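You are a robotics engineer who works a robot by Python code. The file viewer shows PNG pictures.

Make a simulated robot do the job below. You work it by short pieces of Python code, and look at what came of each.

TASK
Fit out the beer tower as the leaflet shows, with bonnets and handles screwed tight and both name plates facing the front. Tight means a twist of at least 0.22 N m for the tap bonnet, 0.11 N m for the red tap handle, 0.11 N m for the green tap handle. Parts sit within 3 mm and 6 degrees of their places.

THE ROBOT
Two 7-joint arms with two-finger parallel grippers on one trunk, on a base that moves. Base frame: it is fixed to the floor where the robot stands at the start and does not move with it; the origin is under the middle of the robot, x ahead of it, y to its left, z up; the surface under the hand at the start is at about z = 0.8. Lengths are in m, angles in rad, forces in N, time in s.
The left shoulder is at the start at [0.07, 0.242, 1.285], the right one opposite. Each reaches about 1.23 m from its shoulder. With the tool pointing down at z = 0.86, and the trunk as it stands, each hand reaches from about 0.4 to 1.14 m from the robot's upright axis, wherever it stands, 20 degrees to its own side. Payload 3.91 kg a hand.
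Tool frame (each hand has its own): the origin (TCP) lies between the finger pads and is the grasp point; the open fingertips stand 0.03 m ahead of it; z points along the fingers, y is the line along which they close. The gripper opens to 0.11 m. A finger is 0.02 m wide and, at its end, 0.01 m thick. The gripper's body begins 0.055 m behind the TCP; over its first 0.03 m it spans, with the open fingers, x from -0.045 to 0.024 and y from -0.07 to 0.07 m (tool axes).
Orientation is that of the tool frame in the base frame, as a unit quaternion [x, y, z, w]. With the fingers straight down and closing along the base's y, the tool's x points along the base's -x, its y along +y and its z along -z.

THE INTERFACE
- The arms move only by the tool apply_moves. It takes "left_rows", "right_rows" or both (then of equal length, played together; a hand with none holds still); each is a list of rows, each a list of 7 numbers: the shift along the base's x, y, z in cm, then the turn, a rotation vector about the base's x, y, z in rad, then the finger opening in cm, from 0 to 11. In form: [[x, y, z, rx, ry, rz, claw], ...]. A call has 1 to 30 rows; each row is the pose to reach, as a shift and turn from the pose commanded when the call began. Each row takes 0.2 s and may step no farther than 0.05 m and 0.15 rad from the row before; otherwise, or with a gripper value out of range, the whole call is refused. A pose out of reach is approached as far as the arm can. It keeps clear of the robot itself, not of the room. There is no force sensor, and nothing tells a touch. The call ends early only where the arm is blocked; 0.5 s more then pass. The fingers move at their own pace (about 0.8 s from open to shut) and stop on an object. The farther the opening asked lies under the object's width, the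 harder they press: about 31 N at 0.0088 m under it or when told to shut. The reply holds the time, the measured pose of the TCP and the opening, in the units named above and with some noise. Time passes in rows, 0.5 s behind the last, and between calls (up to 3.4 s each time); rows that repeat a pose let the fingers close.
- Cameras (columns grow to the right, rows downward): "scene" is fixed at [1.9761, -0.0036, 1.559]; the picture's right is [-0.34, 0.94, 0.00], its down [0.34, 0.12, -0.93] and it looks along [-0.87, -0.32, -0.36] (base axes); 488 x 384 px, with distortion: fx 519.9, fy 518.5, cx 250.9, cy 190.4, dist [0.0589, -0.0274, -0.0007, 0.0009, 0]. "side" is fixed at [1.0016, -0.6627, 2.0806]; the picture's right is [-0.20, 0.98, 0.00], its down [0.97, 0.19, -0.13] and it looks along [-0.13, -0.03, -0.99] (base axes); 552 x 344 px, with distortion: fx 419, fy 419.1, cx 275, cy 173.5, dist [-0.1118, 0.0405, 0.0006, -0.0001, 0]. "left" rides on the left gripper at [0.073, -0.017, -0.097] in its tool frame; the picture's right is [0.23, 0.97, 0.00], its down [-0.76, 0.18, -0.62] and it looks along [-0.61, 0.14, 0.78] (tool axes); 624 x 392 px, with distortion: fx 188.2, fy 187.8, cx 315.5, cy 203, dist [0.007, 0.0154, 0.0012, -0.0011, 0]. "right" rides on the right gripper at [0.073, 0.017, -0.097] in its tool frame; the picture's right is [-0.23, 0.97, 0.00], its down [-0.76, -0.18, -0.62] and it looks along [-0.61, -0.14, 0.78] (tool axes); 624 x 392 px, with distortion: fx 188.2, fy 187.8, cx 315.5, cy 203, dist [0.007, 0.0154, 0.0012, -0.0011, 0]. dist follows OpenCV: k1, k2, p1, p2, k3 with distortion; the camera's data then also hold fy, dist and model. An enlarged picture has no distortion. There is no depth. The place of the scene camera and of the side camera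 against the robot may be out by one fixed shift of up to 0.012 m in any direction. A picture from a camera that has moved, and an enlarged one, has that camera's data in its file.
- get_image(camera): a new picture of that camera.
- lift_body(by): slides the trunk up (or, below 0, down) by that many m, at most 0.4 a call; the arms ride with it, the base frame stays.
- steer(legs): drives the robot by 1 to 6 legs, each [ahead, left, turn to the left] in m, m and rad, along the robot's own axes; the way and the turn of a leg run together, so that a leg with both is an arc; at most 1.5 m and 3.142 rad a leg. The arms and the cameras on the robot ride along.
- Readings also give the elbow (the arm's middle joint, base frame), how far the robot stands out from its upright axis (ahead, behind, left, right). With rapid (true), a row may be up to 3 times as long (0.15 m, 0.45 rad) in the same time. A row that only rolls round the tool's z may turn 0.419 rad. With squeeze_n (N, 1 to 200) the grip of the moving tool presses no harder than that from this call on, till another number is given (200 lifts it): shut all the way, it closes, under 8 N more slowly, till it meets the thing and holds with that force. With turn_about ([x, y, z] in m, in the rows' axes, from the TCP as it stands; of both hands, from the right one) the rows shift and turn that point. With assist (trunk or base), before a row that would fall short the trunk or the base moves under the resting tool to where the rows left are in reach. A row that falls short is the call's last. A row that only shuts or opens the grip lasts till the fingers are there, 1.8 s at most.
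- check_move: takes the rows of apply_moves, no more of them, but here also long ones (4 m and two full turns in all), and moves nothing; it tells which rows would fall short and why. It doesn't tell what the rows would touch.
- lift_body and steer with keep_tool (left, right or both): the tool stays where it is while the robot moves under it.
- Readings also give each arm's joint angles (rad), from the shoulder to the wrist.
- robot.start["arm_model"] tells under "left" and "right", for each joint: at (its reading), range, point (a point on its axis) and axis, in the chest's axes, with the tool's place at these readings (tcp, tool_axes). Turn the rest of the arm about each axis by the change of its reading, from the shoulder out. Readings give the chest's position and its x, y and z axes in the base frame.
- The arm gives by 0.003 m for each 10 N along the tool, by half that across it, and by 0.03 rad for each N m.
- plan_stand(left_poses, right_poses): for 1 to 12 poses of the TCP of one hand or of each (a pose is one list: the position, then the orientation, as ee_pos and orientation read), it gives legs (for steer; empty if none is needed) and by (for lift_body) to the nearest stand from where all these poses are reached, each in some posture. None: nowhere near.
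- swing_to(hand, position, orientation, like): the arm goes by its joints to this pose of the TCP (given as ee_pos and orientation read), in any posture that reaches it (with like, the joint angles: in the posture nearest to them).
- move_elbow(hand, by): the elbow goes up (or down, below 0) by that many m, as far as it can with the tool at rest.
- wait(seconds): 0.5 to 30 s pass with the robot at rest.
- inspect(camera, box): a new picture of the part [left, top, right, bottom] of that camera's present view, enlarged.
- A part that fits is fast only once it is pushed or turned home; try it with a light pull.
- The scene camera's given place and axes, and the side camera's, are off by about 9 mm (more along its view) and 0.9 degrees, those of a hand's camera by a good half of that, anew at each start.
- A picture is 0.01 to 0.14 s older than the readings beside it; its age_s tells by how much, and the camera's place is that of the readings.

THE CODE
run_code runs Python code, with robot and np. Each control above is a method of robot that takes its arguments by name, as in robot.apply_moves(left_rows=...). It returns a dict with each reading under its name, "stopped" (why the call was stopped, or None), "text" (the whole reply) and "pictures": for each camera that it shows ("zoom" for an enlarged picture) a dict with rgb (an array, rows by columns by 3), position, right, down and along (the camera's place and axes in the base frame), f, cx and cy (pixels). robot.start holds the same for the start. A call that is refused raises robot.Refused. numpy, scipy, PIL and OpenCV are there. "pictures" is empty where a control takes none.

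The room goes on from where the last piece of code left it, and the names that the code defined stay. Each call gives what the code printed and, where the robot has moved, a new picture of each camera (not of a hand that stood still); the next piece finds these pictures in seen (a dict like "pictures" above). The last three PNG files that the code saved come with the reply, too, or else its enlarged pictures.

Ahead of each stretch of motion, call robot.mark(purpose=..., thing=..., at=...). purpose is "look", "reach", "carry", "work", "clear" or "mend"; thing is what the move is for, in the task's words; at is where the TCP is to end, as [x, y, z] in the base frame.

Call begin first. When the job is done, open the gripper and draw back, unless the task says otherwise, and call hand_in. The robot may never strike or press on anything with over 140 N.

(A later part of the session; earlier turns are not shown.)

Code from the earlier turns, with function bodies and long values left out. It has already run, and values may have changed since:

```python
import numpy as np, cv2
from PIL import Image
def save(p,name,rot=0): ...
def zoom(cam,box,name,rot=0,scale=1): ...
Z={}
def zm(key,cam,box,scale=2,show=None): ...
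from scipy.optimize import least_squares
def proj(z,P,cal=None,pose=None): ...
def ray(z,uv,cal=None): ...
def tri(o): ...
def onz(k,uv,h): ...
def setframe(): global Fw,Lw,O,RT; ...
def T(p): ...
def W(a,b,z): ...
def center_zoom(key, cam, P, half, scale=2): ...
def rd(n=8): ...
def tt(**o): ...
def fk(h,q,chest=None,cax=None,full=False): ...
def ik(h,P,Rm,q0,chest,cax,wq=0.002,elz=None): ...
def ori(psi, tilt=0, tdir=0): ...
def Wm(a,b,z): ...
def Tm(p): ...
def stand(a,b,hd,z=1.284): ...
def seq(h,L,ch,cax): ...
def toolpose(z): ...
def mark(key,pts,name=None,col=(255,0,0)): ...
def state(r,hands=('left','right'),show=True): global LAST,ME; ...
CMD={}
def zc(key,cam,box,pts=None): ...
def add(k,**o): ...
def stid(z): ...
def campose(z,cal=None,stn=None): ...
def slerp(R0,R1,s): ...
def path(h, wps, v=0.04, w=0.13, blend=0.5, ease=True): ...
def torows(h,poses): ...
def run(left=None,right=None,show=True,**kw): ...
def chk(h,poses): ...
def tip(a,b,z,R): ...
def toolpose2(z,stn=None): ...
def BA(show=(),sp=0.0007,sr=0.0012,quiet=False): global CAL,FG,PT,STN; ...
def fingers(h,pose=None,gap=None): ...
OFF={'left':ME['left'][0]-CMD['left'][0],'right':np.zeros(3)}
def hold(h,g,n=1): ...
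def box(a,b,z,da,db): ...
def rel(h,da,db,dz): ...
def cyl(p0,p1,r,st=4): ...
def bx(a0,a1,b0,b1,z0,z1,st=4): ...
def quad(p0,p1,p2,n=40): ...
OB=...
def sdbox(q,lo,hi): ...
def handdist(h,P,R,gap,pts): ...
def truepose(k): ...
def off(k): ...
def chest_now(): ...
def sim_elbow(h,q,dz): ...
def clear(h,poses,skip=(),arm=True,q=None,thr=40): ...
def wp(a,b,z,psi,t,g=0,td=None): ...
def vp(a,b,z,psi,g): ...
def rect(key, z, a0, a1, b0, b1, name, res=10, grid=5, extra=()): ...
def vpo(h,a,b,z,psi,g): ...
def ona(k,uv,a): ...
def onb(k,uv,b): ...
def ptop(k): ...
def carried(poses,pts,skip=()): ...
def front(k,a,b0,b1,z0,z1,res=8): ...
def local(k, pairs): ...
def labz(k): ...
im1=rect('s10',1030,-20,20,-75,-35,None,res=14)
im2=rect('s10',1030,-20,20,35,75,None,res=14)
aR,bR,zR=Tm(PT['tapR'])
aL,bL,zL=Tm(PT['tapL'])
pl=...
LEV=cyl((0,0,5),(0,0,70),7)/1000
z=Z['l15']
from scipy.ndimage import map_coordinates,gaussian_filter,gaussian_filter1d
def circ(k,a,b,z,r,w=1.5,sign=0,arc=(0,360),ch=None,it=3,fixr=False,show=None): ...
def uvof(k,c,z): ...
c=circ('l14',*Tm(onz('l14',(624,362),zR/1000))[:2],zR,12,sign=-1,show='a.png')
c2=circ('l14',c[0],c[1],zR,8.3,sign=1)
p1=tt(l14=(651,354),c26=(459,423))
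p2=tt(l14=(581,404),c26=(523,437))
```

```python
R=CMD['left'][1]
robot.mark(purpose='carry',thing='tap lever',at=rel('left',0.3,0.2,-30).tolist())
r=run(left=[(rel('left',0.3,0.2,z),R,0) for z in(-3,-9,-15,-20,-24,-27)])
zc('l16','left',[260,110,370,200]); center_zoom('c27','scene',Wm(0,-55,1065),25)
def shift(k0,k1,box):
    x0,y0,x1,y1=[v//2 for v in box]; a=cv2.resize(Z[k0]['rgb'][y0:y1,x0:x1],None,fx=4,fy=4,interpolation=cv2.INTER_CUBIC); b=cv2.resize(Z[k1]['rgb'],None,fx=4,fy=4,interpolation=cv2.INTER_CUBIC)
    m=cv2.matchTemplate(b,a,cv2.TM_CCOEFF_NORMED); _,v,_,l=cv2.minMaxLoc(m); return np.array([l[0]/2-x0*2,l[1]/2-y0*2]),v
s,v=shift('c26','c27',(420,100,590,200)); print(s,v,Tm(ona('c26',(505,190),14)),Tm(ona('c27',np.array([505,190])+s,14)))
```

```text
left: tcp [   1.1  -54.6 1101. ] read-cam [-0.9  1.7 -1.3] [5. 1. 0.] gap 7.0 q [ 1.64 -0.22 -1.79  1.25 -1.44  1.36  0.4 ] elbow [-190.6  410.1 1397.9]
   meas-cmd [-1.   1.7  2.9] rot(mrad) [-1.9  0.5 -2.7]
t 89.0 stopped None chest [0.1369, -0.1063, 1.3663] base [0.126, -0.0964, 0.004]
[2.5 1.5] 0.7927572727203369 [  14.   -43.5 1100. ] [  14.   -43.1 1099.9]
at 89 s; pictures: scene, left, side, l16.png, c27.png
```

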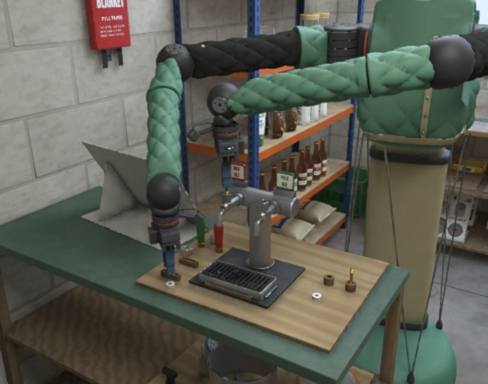

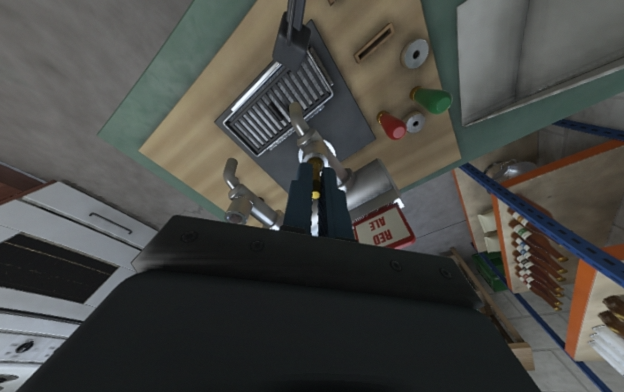

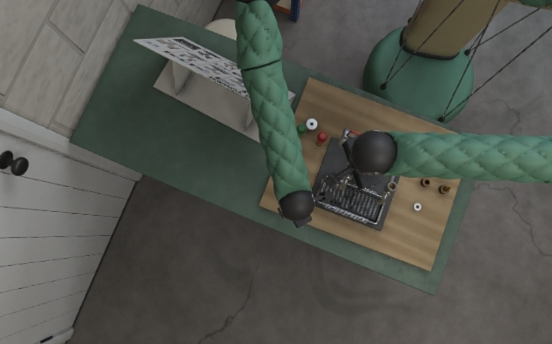

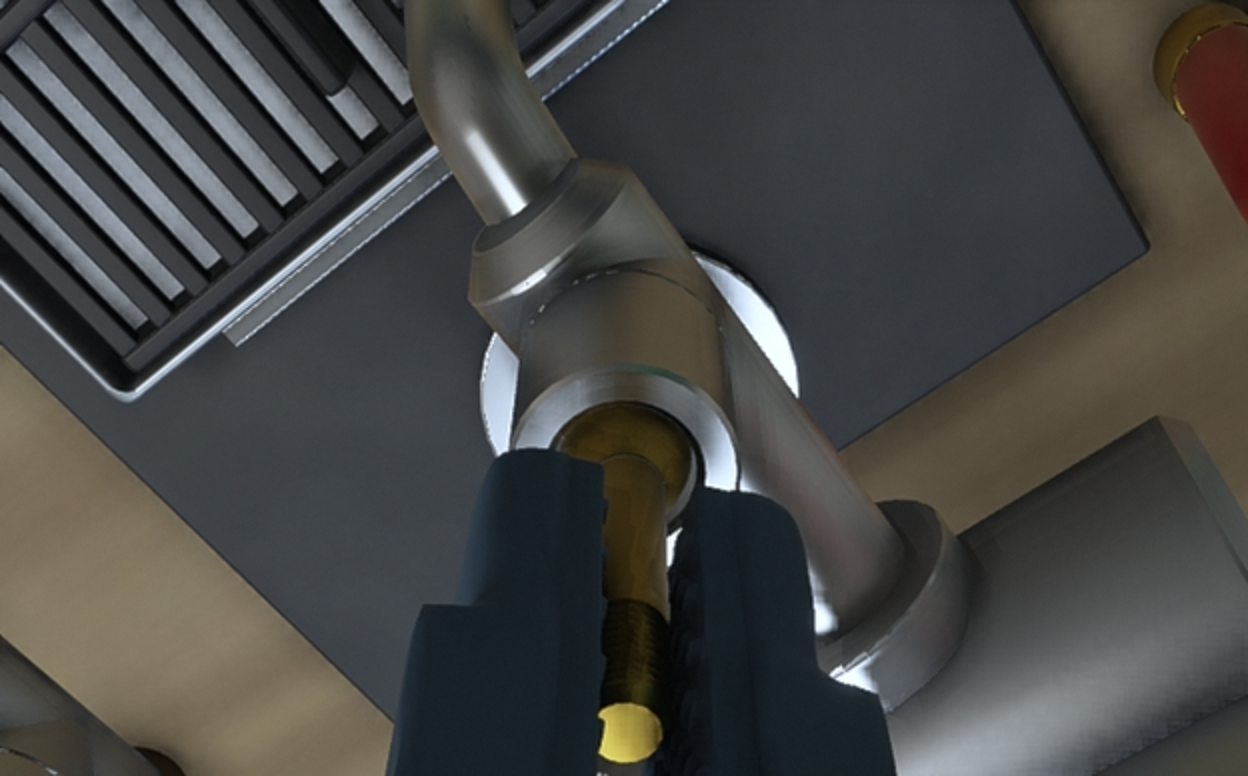

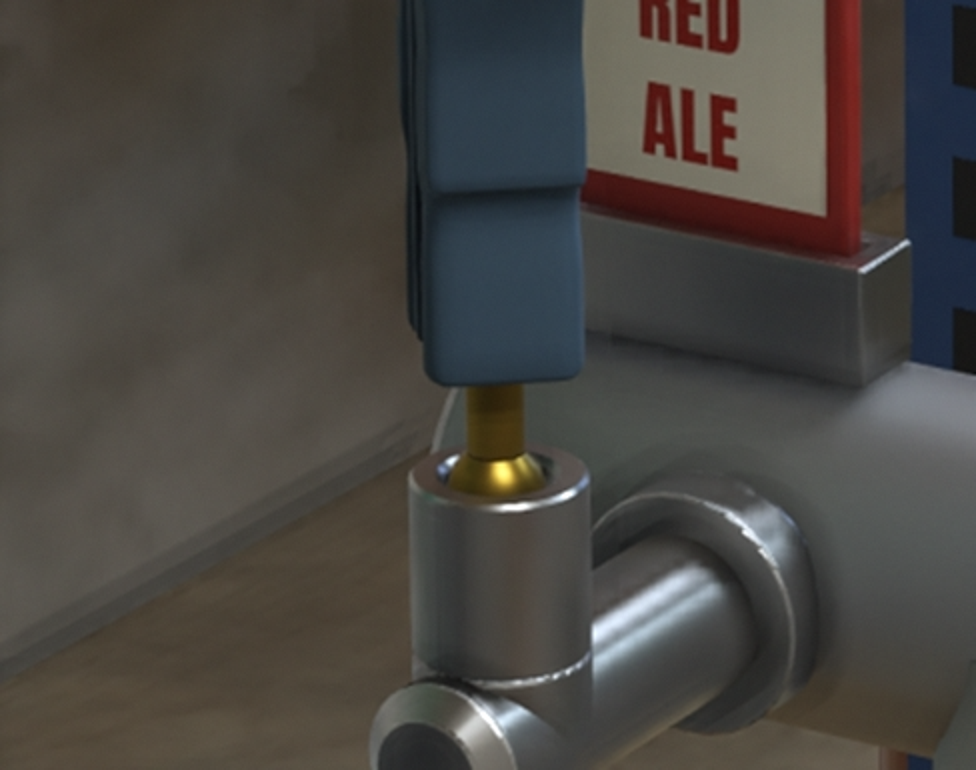

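```python
def fingz(k,u0=480,u1=530,v0=250,v1=600):
    im=cv2.resize(Z[k]['rgb'],None,fx=2,fy=2,interpolation=cv2.INTER_CUBIC).astype(float); c=(im[v0:v1,u0:u1,2]-im[v0:v1,u0:u1,0]).mean(1); g=np.gradient(gaussian_filter1d(c,1.5)); return v0+np.argmin(g)
print(fingz('c26',v0=100),fingz('c27'))
r=run(left=[(rel('left',0,0,z),R,0) for z in(-2.5,-5,-6)])
center_zoom('c28','scene',Wm(0,-55,1065),25); print(fingz('c28'))
```

```text
271 461
left: tcp [   1.2  -56.3 1096.4] read-cam [-1.2  1.   0.5] [-2. -1.  2.] gap 7.0 q [ 1.64 -0.23 -1.8   1.25 -1.44  1.36  0.4 ] elbow [-192.7  408.7 1390.9]
   meas-cmd [-0.9 -0.   4.2] rot(mrad) [-0.4  1.9 -3. ]
t 89.8 stopped None chest [0.1376, -0.1074, 1.3669] base [0.126, -0.0964, 0.004]
417
at 90 s; pictures: scene, left, side, c28.png
```

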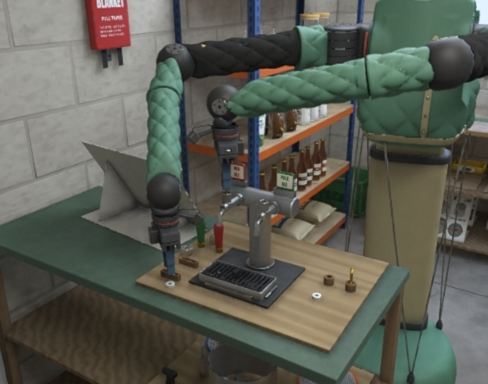

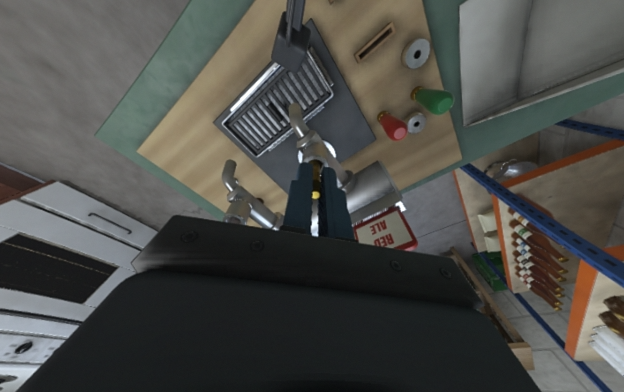

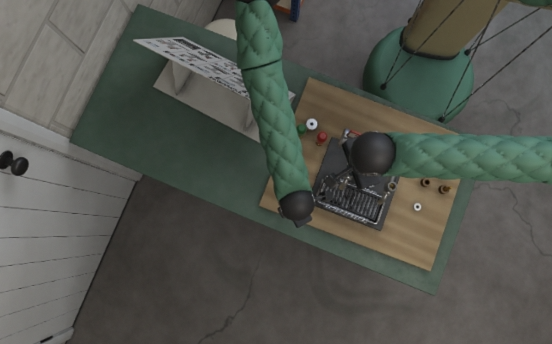

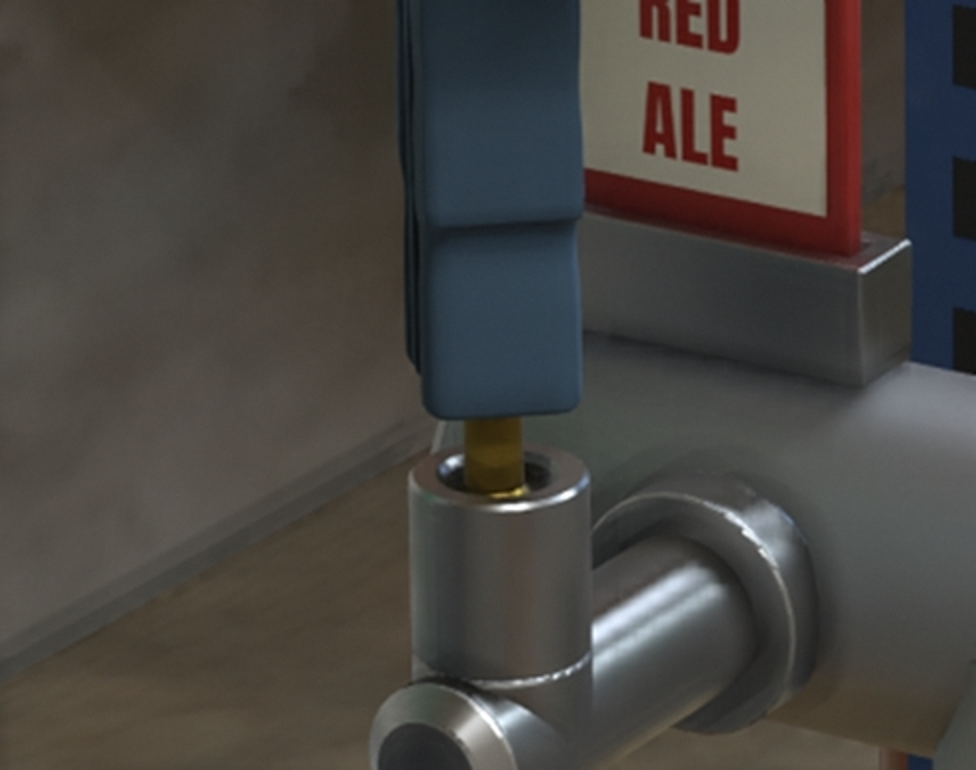

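```python
robot.mark(purpose='clear',thing='tap lever',at=rel('left',0,0,45).tolist())
r=run(left=[(rel('left',0,0.3,1),R,0.02)]*2,show=False)
OB['levR']=cyl((aR,bR,1052),(aR,bR,1094),4)
a,b,z=Tm(PT['lev2'])
pl=path('left',[(rel('left',0,0,52),R,0.022),vpo('left',-10,150,1110,310,0.026),vpo('left',a,b,1000,310,0.026),vpo('left',a,b,890,310,0.026)],v=0.042)
clear('left',pl)
r=run(left=pl[:2],show=False)
robot.mark(purpose='reach',thing='tap lever',at=vpo('left',a,b,852,310,0)[0].tolist())
r=run(left=pl[2:])
zc('l17','left',[200,0,470,200]); center_zoom('c29','scene',Wm(0,-55,1065),25); center_zoom('s11','side',Wm(0,-55,1065),22)
print({n:np.round(proj(Z['l17'],PT[n])).tolist() for n in('wasL','pBL','lev2')})
```

```text
left 16 {'lev2': (14.5, 'finger', 15), 'tapR': (20.8, 'finger', 0), 'levR': (3.2, 'finger', 1)}
   q min [ 1.51 -0.24 -2.    1.22 -1.73  1.15  0.38] max [ 1.7   0.34 -1.77  1.85 -1.41  1.39  0.47] end elbow [-230.  692. 1319.]
left: tcp [-94.2 262.7 917.1] read-cam [-0.5 -0.3 -0.8] [-2.  0. -1.] gap 24.6 q [ 1.53  0.32 -2.01  1.81 -1.74  1.14  0.48] elbow [-238.5  703.2 1326.7]
   meas-cmd [-2.3  2.5 -0. ] rot(mrad) [ 1.4 -0.9  0.2]
t 96.6 stopped None chest [0.1373, -0.1027, 1.3639] base [0.126, -0.0964, 0.004]
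{'wasL': [553.0, 38.0], 'pBL': [1135.0, 283.0], 'lev2': [551.0, 651.0]}
at 97 s; pictures: scene, left, side, l17.png, c29.png, s11.png
```

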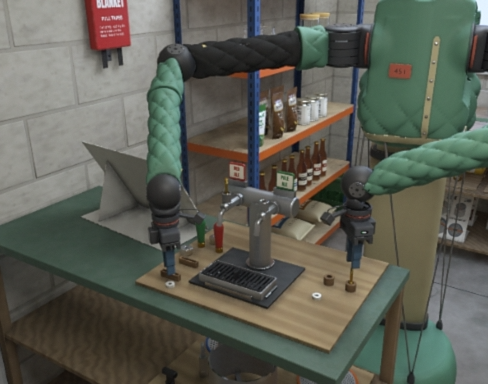

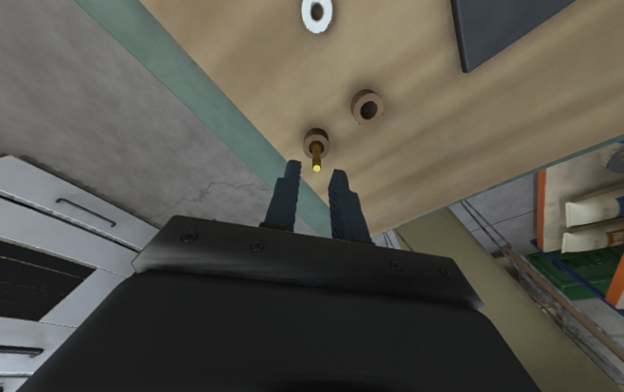

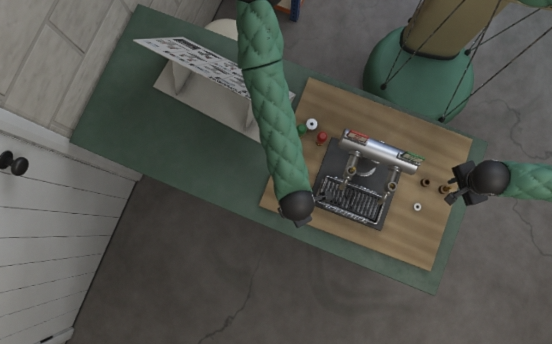

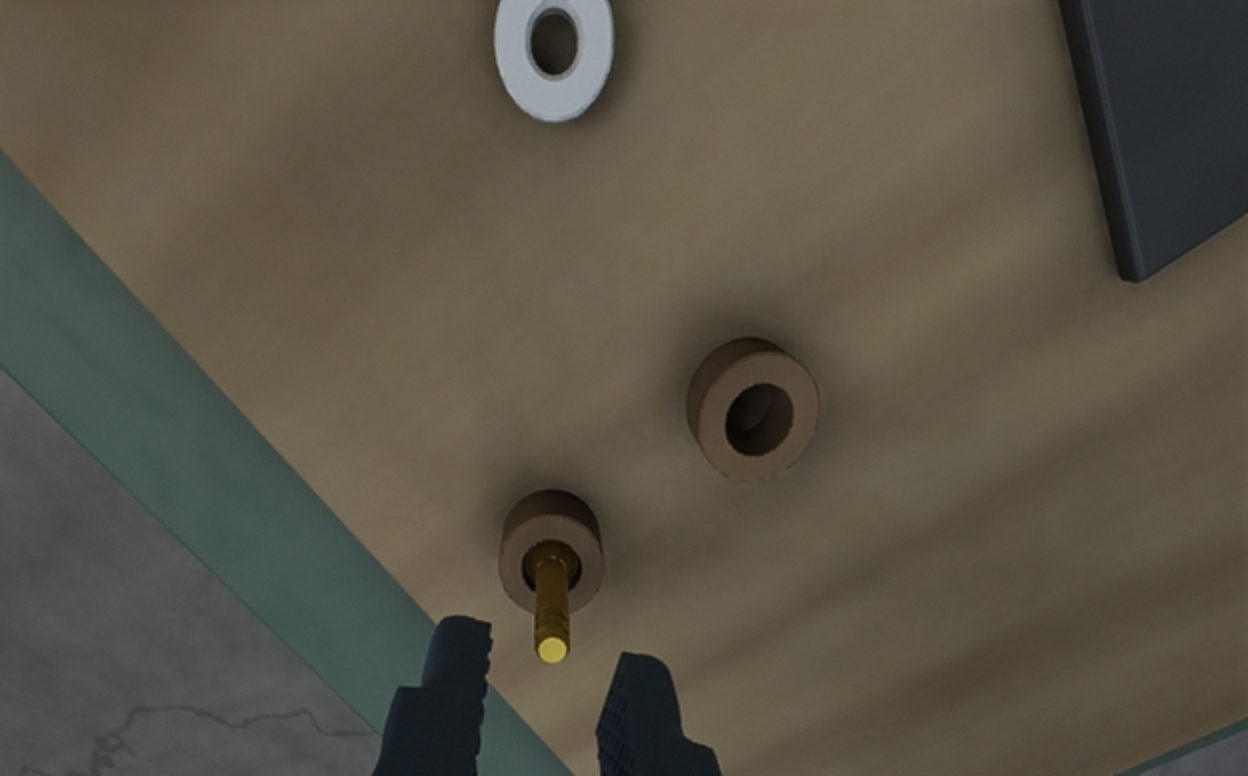

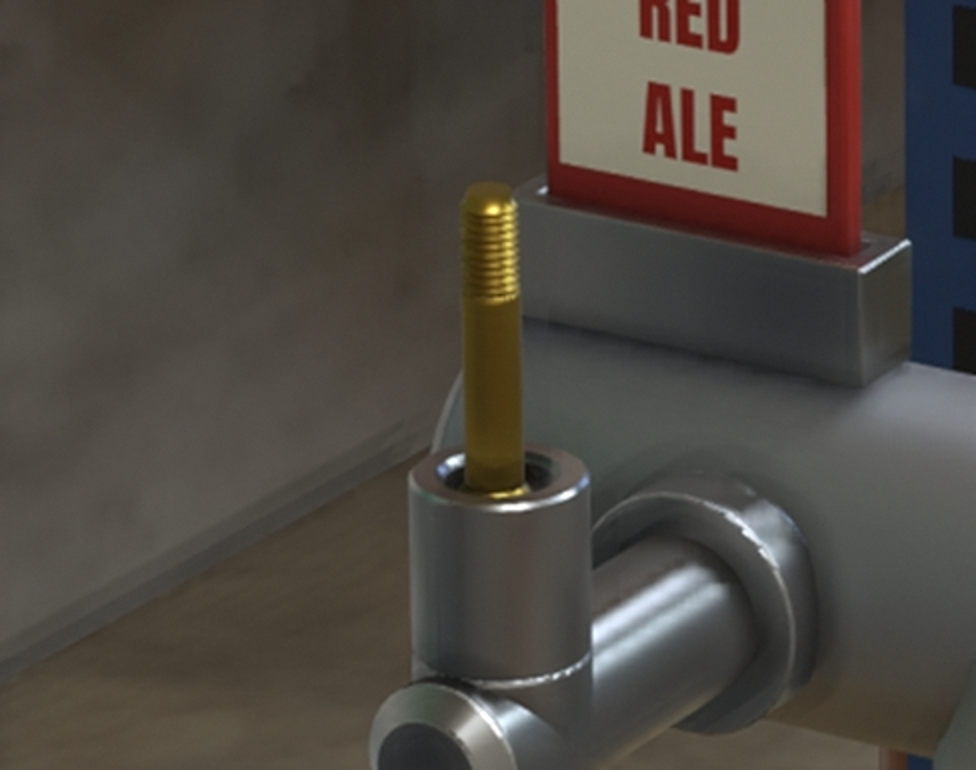

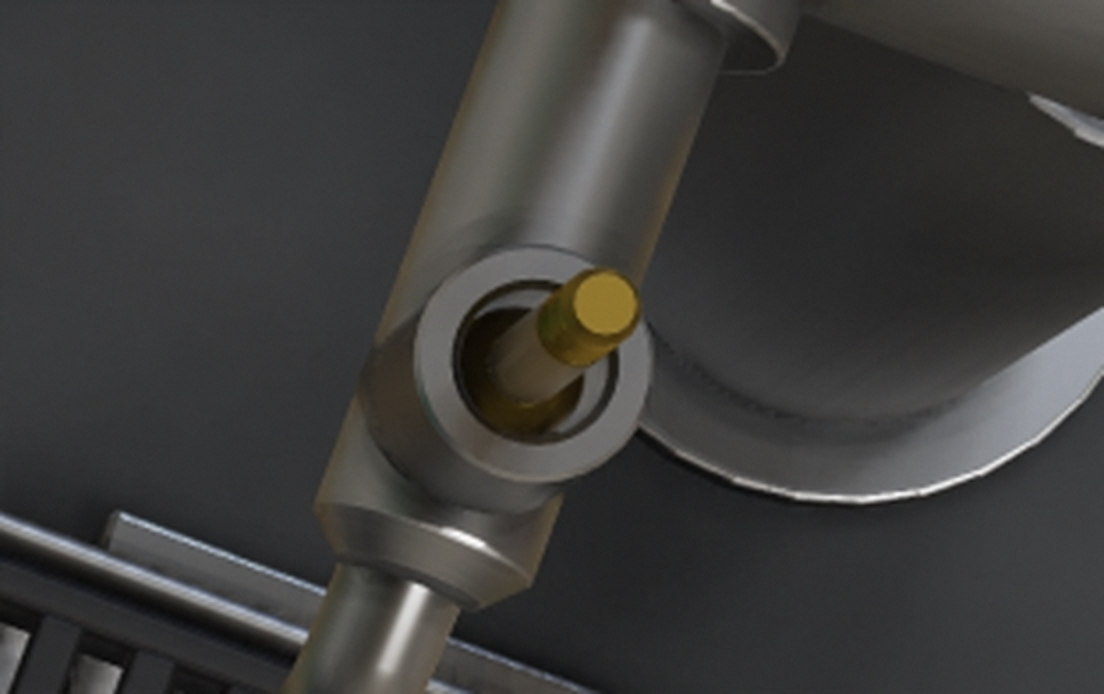

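```python
levR=tt(c29=(489,190),s11=(606,302)); tt(c29=(500,476),s11=(535,362))
local('l17',[('lev2',(552,650)),('wasL',(554,43)),('pBL',(1139,281))]); OFF['left']=off('l17')
pl=path('left',[vpo('left',a,b,850.5,310,0.018)],v=0.02)
r=run(left=pl+[(pl[-1][0],pl[-1][1],0)])
del OB['lev2']; R=CMD['left'][1]
pl=path('left',[(rel('left',0,0,60),R,0),vpo('left',-50,220,1040,310,0),vpo('left',aL,bL+40,1112,310,0),vpo('left',aL,bL,1108,310,0),vpo('left',aL,bL,1097,310,0)],v=0.04)
clear('left',pl); carried(pl,LEV)
robot.mark(purpose='carry',thing='tap lever',at=vpo('left',aL,bL,1066,310,0)[0].tolist())
r=run(left=pl)
zc('l18','left',[260,110,370,200]); center_zoom('c30','scene',Wm(0,55,1065),25)
```

```text
[  -0.6  -55.2 1093.2] {'c29': [2.0, -1.0], 's11': [-3.0, 1.0]}
[  -0.8  -54.7 1052.2] {'c29': [1.0, -0.0], 's11': [-2.0, 1.0]}
local [-0.2  0.  -0.4  0.2 -1.5  0.7] res [ 1.2  1.4  1.1 -3.4 -2.5  2.5]
left true tcp [-93.8 262.9 917.4] true-cmd [-1.9  2.6  0.3] rot [ 1.9 -1.5 -1.3]
left: tcp [-93.4 260.4 881.1] read-cam [-0.5  1.2 -1.6] [-1.  0. -1.] gap 7.1 q [ 1.49  0.3  -2.04  1.77 -1.76  1.11  0.48] elbow [-237.8  689.7 1305.7]
   meas-cmd [-1.1  1.6  0.9] rot(mrad) [ 2.7  5.  -1.3]
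t 98.2 stopped None chest [0.138, -0.1032, 1.3643] base [0.126, -0.0964, 0.004]
left 13 {}
   q min [ 1.49 -0.04 -2.03  1.42 -1.75  1.12  0.38] max [ 1.7   0.3  -1.79  1.8  -1.42  1.37  0.47] end elbow [-183.  508. 1413.]
  part tapL 5.9 12
left: tcp [   0.1   55.7 1128.7] read-cam [-0.4 -0.7  0.4] [-2. -1.  0.] gap 7.1 q [ 1.69 -0.02 -1.78  1.46 -1.44  1.37  0.4 ] elbow [-191.6  519.2 1422.1]
   meas-cmd [-1.7  3.2  1.9] rot(mrad) [2.1 1.6 0.1]
t 101.3 stopped None chest [0.1391, -0.1048, 1.3651] base [0.126, -0.0964, 0.004]
at 101 s; pictures: scene, left, side, l18.png, c30.png
```

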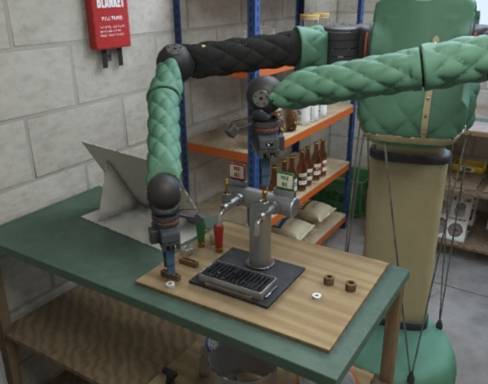

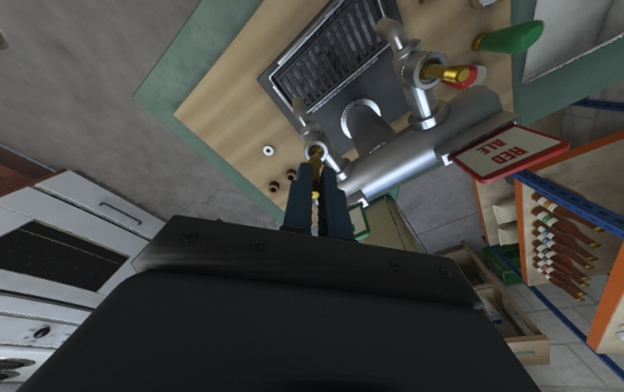

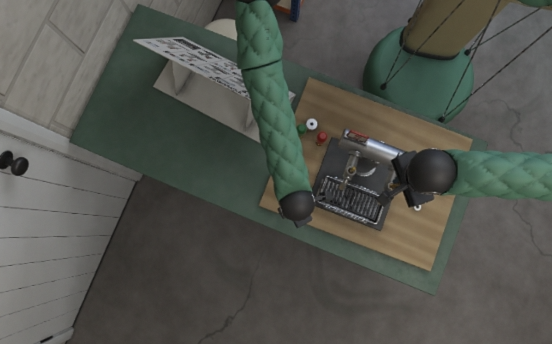

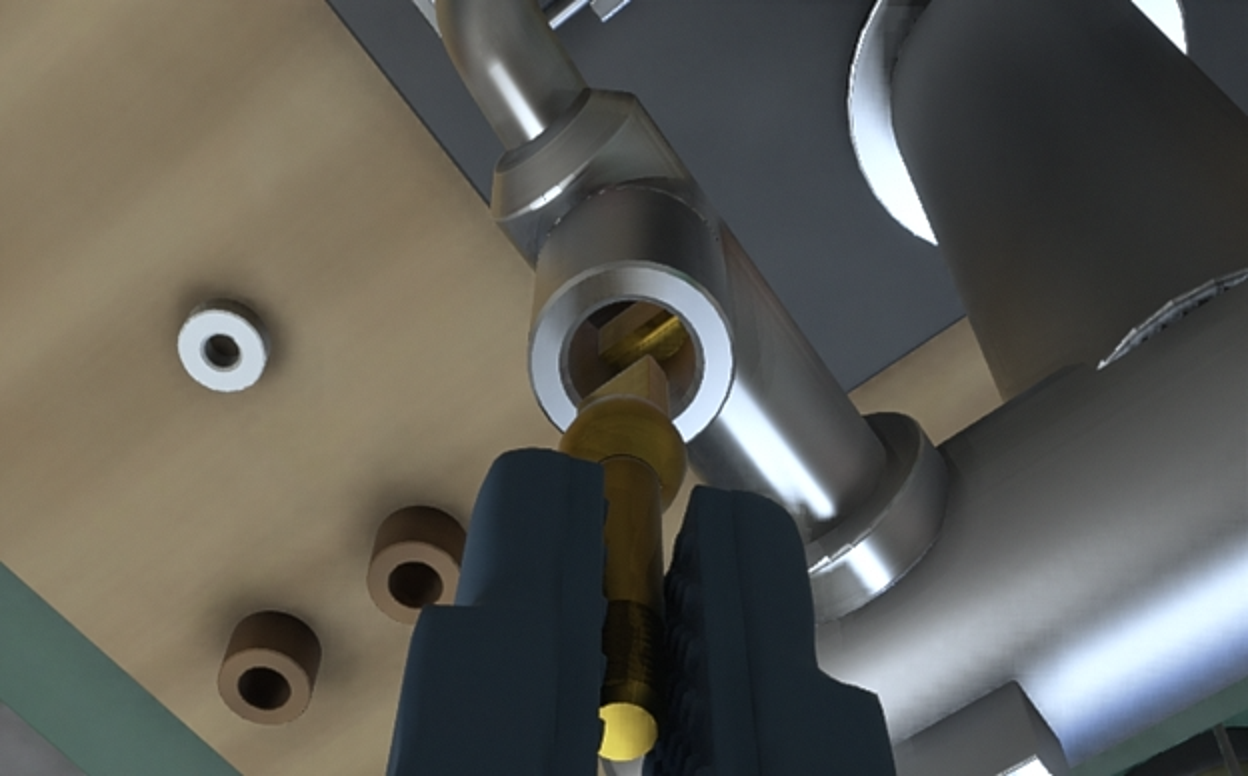

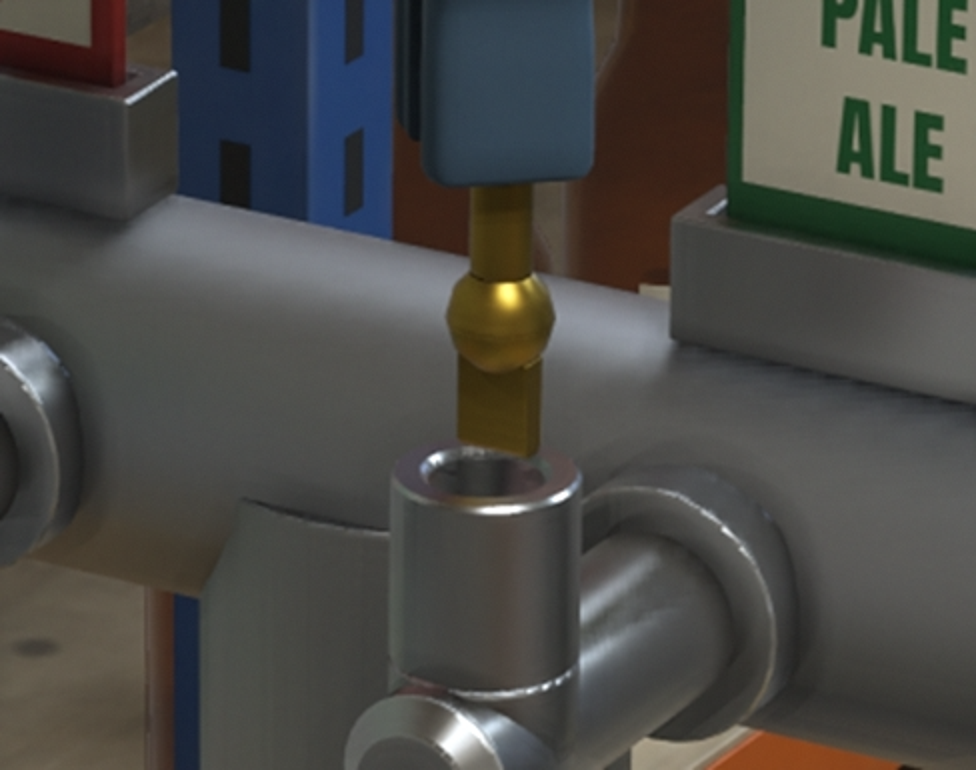

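```python
c=circ('l18',*Tm(onz('l18',(632,364),zL/1000))[:2],zL,8.3,sign=1)
local('l18',[('tapL',uvof('l18',c,zL)),('wasL',(222,350))]); off('l18')
p1=tt(l18=(648,354),c30=(457,441)); p2=tt(l18=(578,405),c30=(527,457)); pb=tt(l18=(622,453),c30=(500,319)); pt=tt(l18=uvof('l18',Tm(PT['tapL']),zL),c30=(486,478))
```

```text
l18 circle [-0.79 55.48  8.46] inliers 0.67
local [-0.2 -0.5 -0.3  0.1 -0.2 -0. ] res [ 0.1 -0.1 -0.2  0. ]
left true tcp [   0.7   55.5 1128.6] true-cmd [-1.1  3.   1.9] rot [2.1 1.5 0.1]
[   1.3   51.8 1056.7] {'l18': [-0.0, 0.0], 'c30': [-0.0, 0.0]}
[   1.2   61.9 1056.6] {'l18': [0.0, -0.0], 'c30': [0.0, -0.0]}
[  -0.2   56.7 1073.6] {'l18': [-1.0, 4.0], 'c30': [-3.0, 1.0]}
[  -0.2   55.3 1051.8] {'l18': [0.0, -1.0], 'c30': [1.0, -0.0]}
at 101 s; pictures: none, as the robot has not moved
```

```python
R=CMD['left'][1]
r=run(left=[(rel('left',0,-1.55,z),R,0) for z in(0,-2,-7)])
zc('l19','left',[260,110,370,200]); center_zoom('c31','scene',Wm(0,55,1065),25)
```

```text
left: tcp [   0.1   54.8 1121.9] read-cam [-0.1  0.8  1.3] [-1.  0. -1.] gap 7.1 q [ 1.68 -0.03 -1.79  1.45 -1.44  1.36  0.4 ] elbow [-194.1  517.3 1414.3]
   meas-cmd [-1.7  3.9  2.1] rot(mrad) [ 2.2  3.2 -1.2]
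t 102.5 stopped None chest [0.1391, -0.105, 1.3651] base [0.126, -0.0964, 0.004]
at 102 s; pictures: scene, left, side, l19.png, c31.png
```

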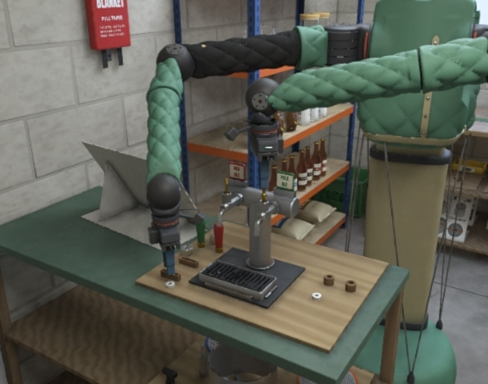

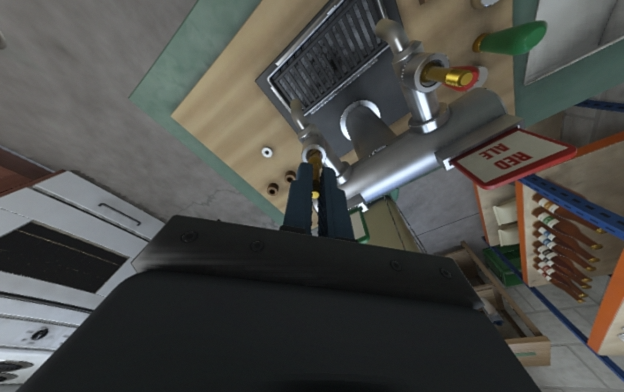

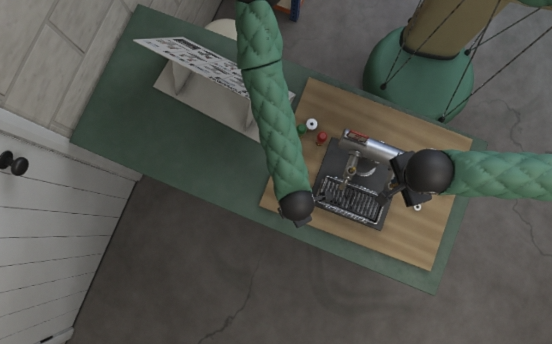

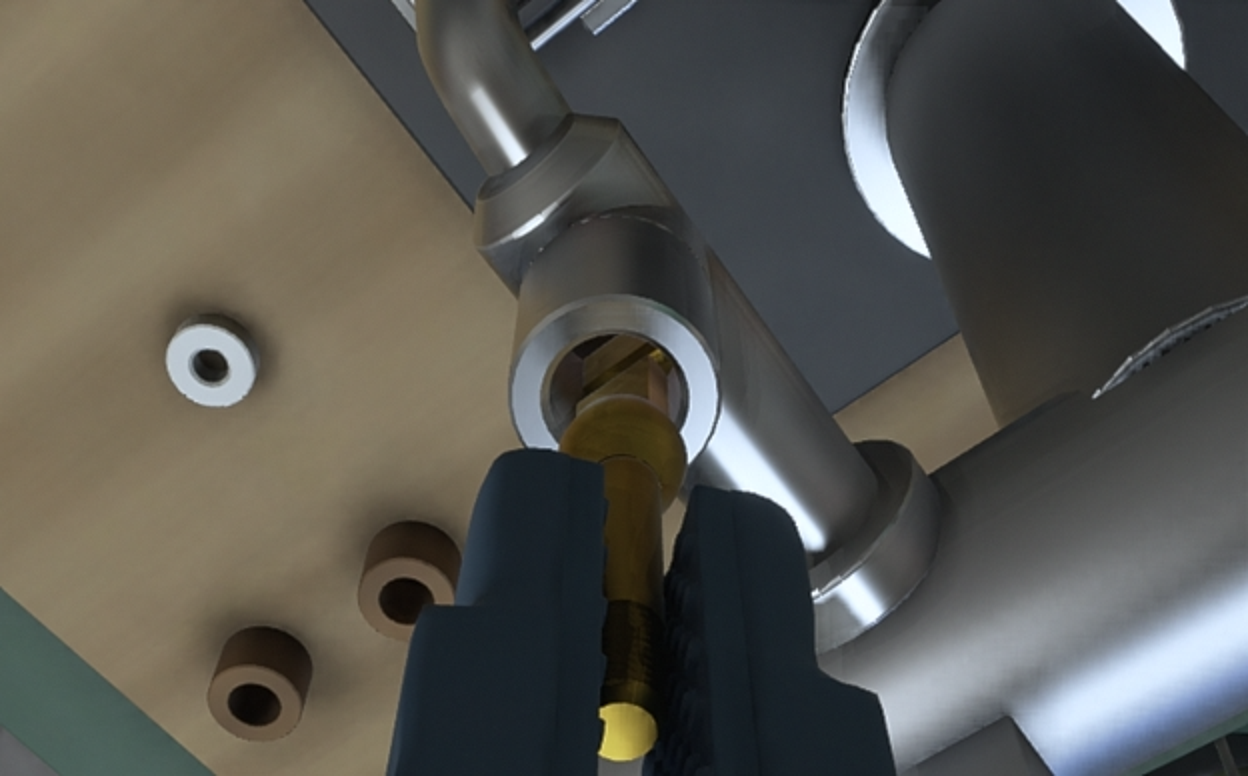

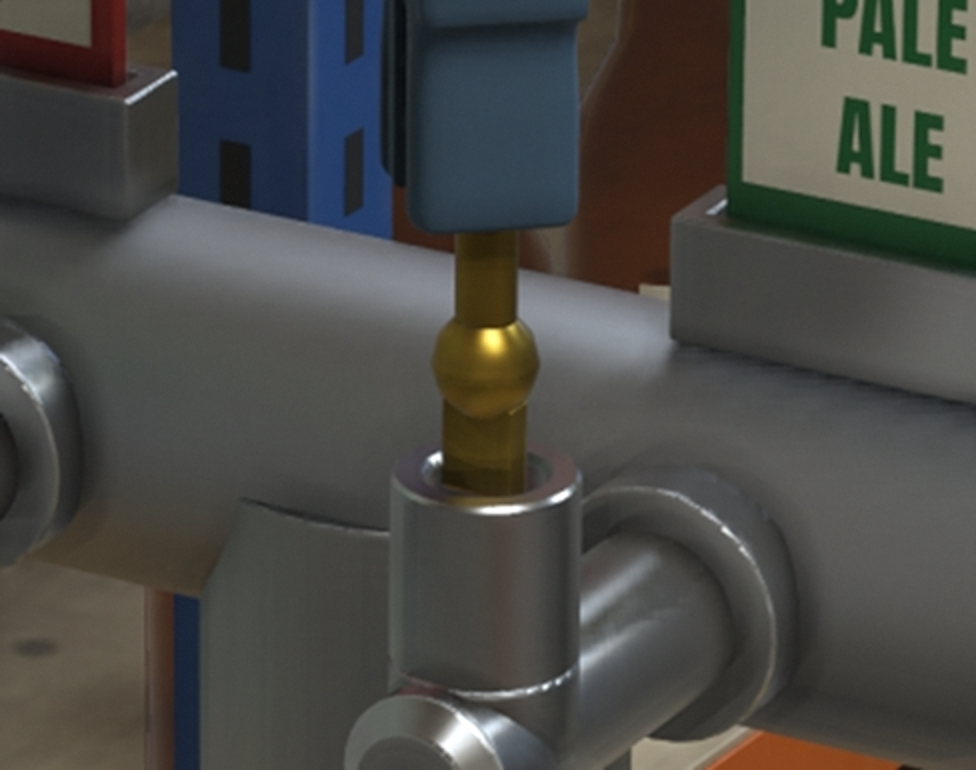

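```python
r=run(left=[(rel('left',0.65,0.45,z),R,0) for z in(-2,-7,-13,-18,-22,-24.8)])
center_zoom('c32','scene',Wm(0,55,1065),25)
print(Tm(ona('c31',(495,232),14)))
```

```text
left: tcp [   2.6   53.1 1099.3] read-cam [-2.1  0.7 -1.3] [-1. -0. -2.] gap 7.1 q [ 1.67 -0.04 -1.82  1.44 -1.45  1.34  0.4 ] elbow [-191.5  508.7 1412.2]
   meas-cmd [0.2 1.8 4.3] rot(mrad) [ 9.1  4.6 -1.9]
t 103.9 stopped None chest [0.1386, -0.1034, 1.3649] base [0.126, -0.0964, 0.004]
[  14.    64.1 1092. ]
at 104 s; pictures: scene, left, side, c32.png
```

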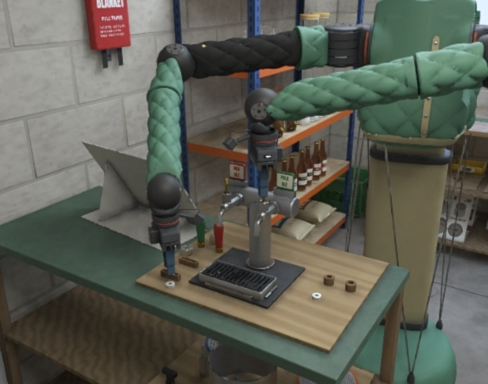

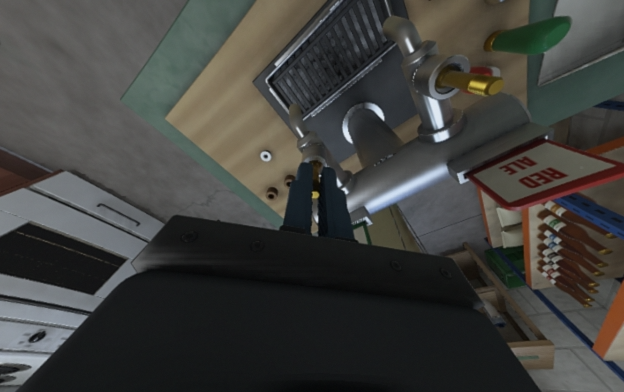

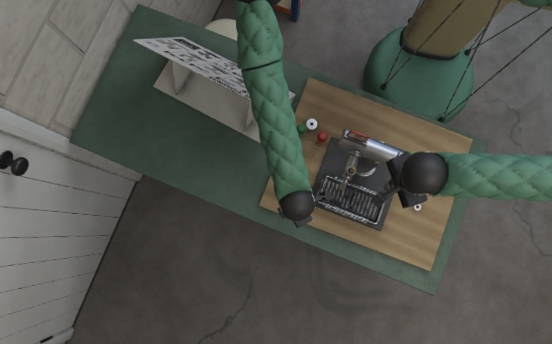

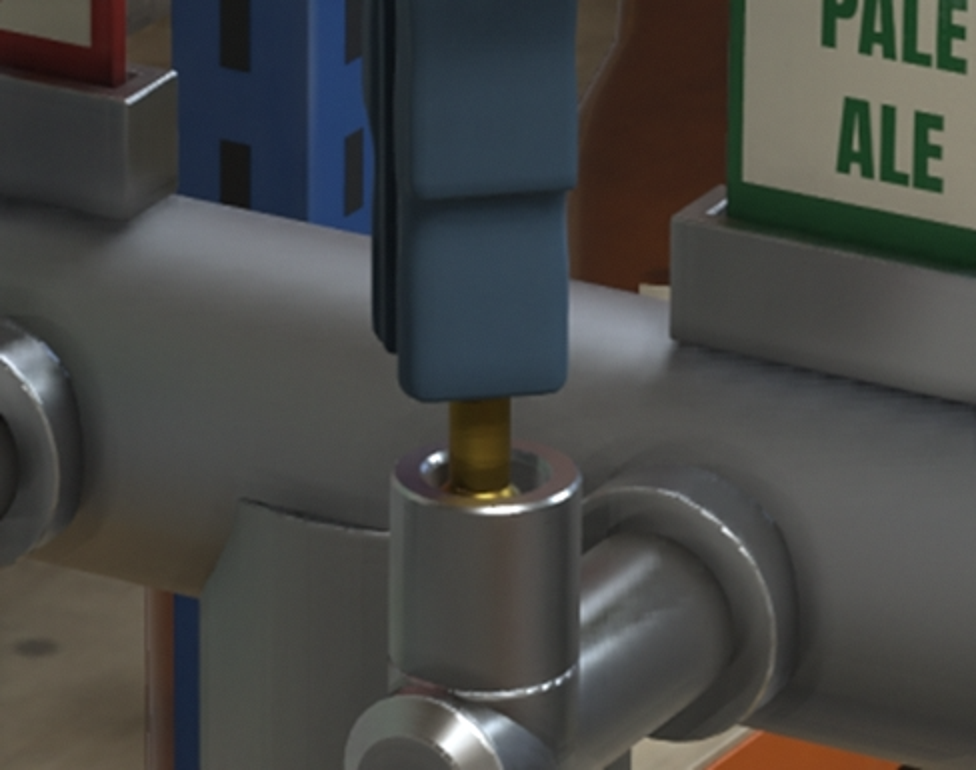

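```python
robot.mark(purpose='clear',thing='tap lever',at=rel('left',0,0,45).tolist())
r=run(left=[(rel('left',-0.3,0.8,2),R,0.02)]*2,show=False)
OB['levL']=cyl((aL,bL,1052),(aL,bL,1094),4)
a,b,z=Tm(PT['wasL'])
pl=path('left',[(rel('left',0,0,52),R,0.022),vpo('left',0,170,1090,310,0.03),vpo('left',a,b,980,310,0.036),vpo('left',a,b,838,310,0.036)],v=0.042)
clear('left',pl)
r=run(left=pl[:2],show=False)
robot.mark(purpose='reach',thing='washer',at=vpo('left',a,b,812,310,0)[0].tolist())
r=run(left=pl[2:])
zc('l20','left',[260,110,370,200]); center_zoom('c33','scene',Wm(0,55,1065),25); center_zoom('s12','side',Wm(0,0,1075),35)
center_zoom('c34','scene',Wm(a,b,830),25)
```

```text
left 13 {'bar': (35.3, 'body', 9), 'tapL': (24.6, 'finger', 0), 'levL': (6.1, 'finger', 0)}
   q min [ 1.45 -0.04 -2.    1.42 -1.67  1.12  0.34] max [ 1.7   0.19 -1.79  1.61 -1.42  1.37  0.39] end elbow [-203.  606. 1278.]
left: tcp [-14.2 200.8 868.5] read-cam [-0.8  0.3 -0.4] [1. 1. 1.] gap 36.0 q [ 1.45  0.15 -1.99  1.51 -1.69  1.12  0.36] elbow [-212.8  611.7 1288.4]
   meas-cmd [-1.8  2.1  0.8] rot(mrad) [ 1.9  0.3 -1.7]
t 108.8 stopped None chest [0.1391, -0.1025, 1.3642] base [0.126, -0.0964, 0.004]
at 109 s; pictures: scene, left, side, c33.png, s12.png, c34.png
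```

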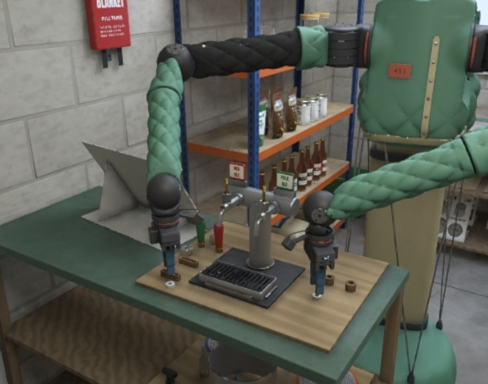

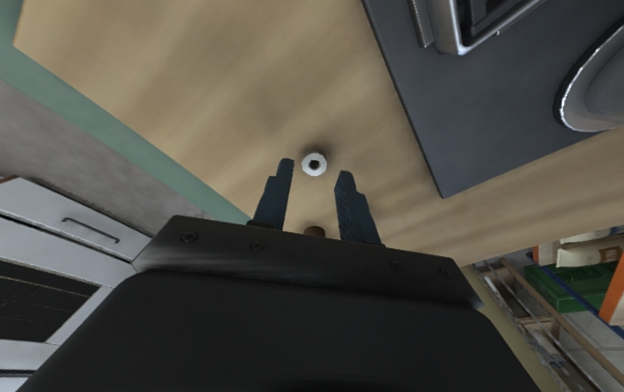

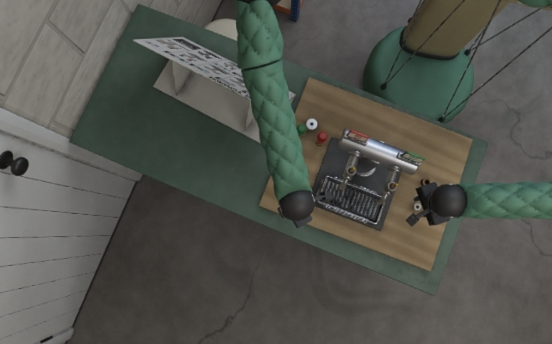

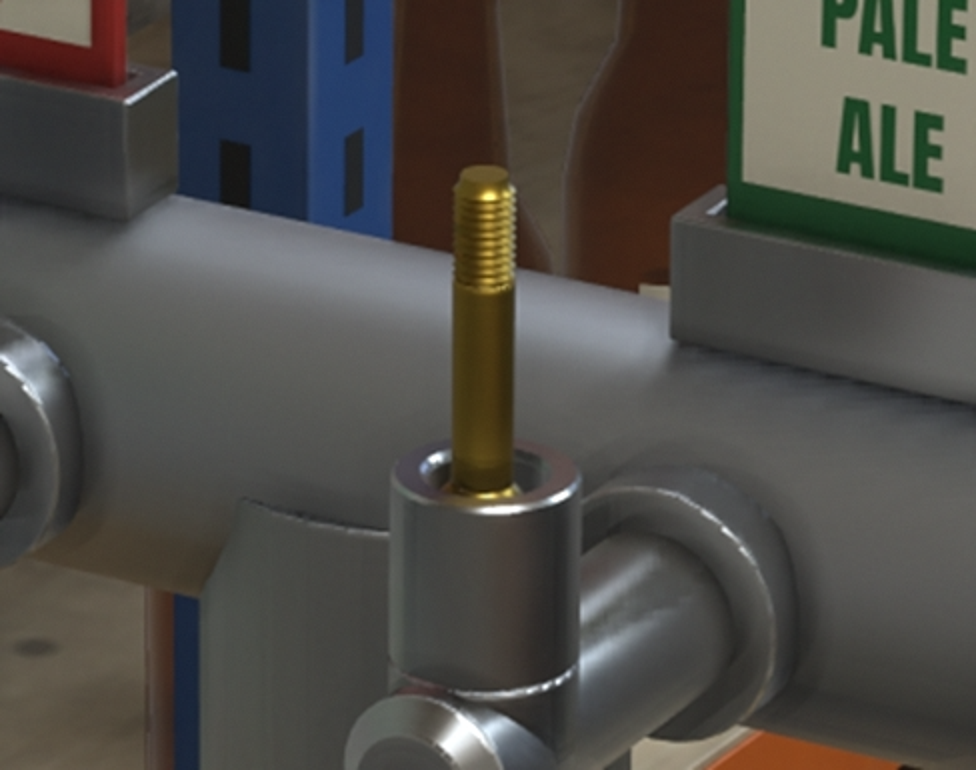

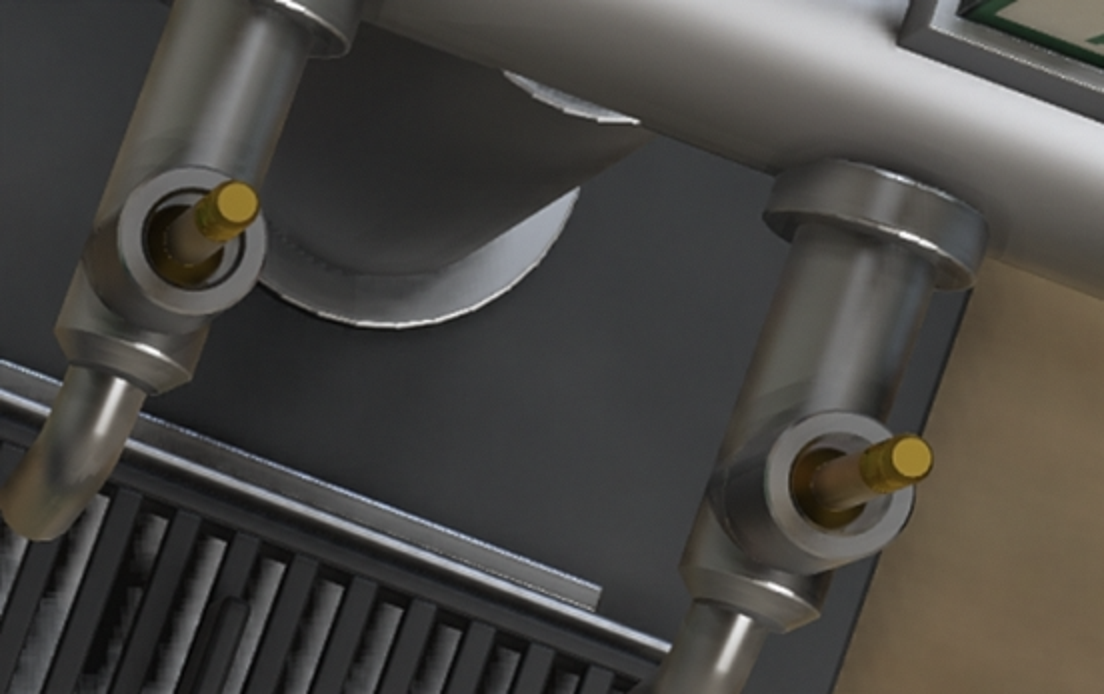

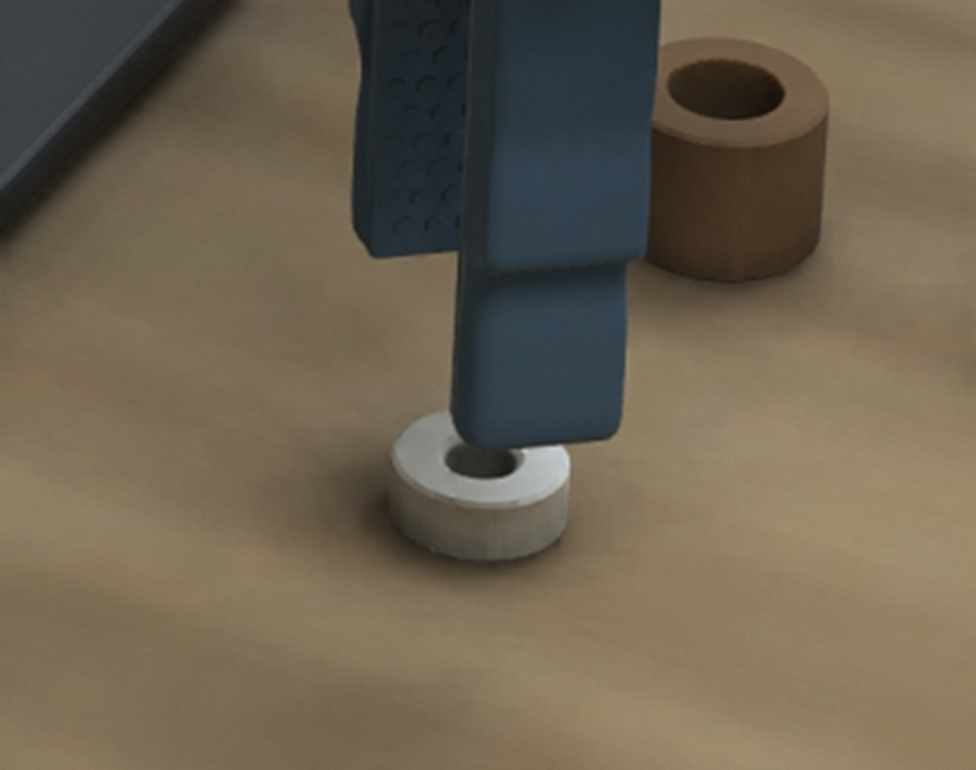

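```python
levL=tt(c33=(484,173),s12=(911,456)); levR=tt(c29=(489,190),s12=(237,201))
a,b,z=Tm(PT['wasL'])
c=circ('l20',a,b,z,11.5,sign=-1,w=2.5,show='a.png'); c2=circ('l20',c[0],c[1],z,4.5,sign=1,w=1)
print('washer bottom',Tm(ona('c34',(490,559),a+12*0.92)),Tm(ona('c34',(490,505),a+12*0.92)))
zc('l21','left',[200,40,470,220]); print(np.round(proj(Z['l21'],PT['pBL'])))
```

```text
[  -0.2   54.8 1093.3] {'c33': [1.0, -0.0], 's12': [-1.0, 0.0]}
[  -0.6  -55.4 1093.1] {'c29': [1.0, -0.0], 's12': [-1.0, 0.0]}
l20 circle [-14.19 201.74  10.98] inliers 0.77
l20 circle [-13.67 201.34   4.61] inliers 1.0
washer bottom [ -3.3 208.  811.9] [ -3.3 207.6 820. ]
[1093.  682.]
at 109 s; pictures: a.png, l21.png
```

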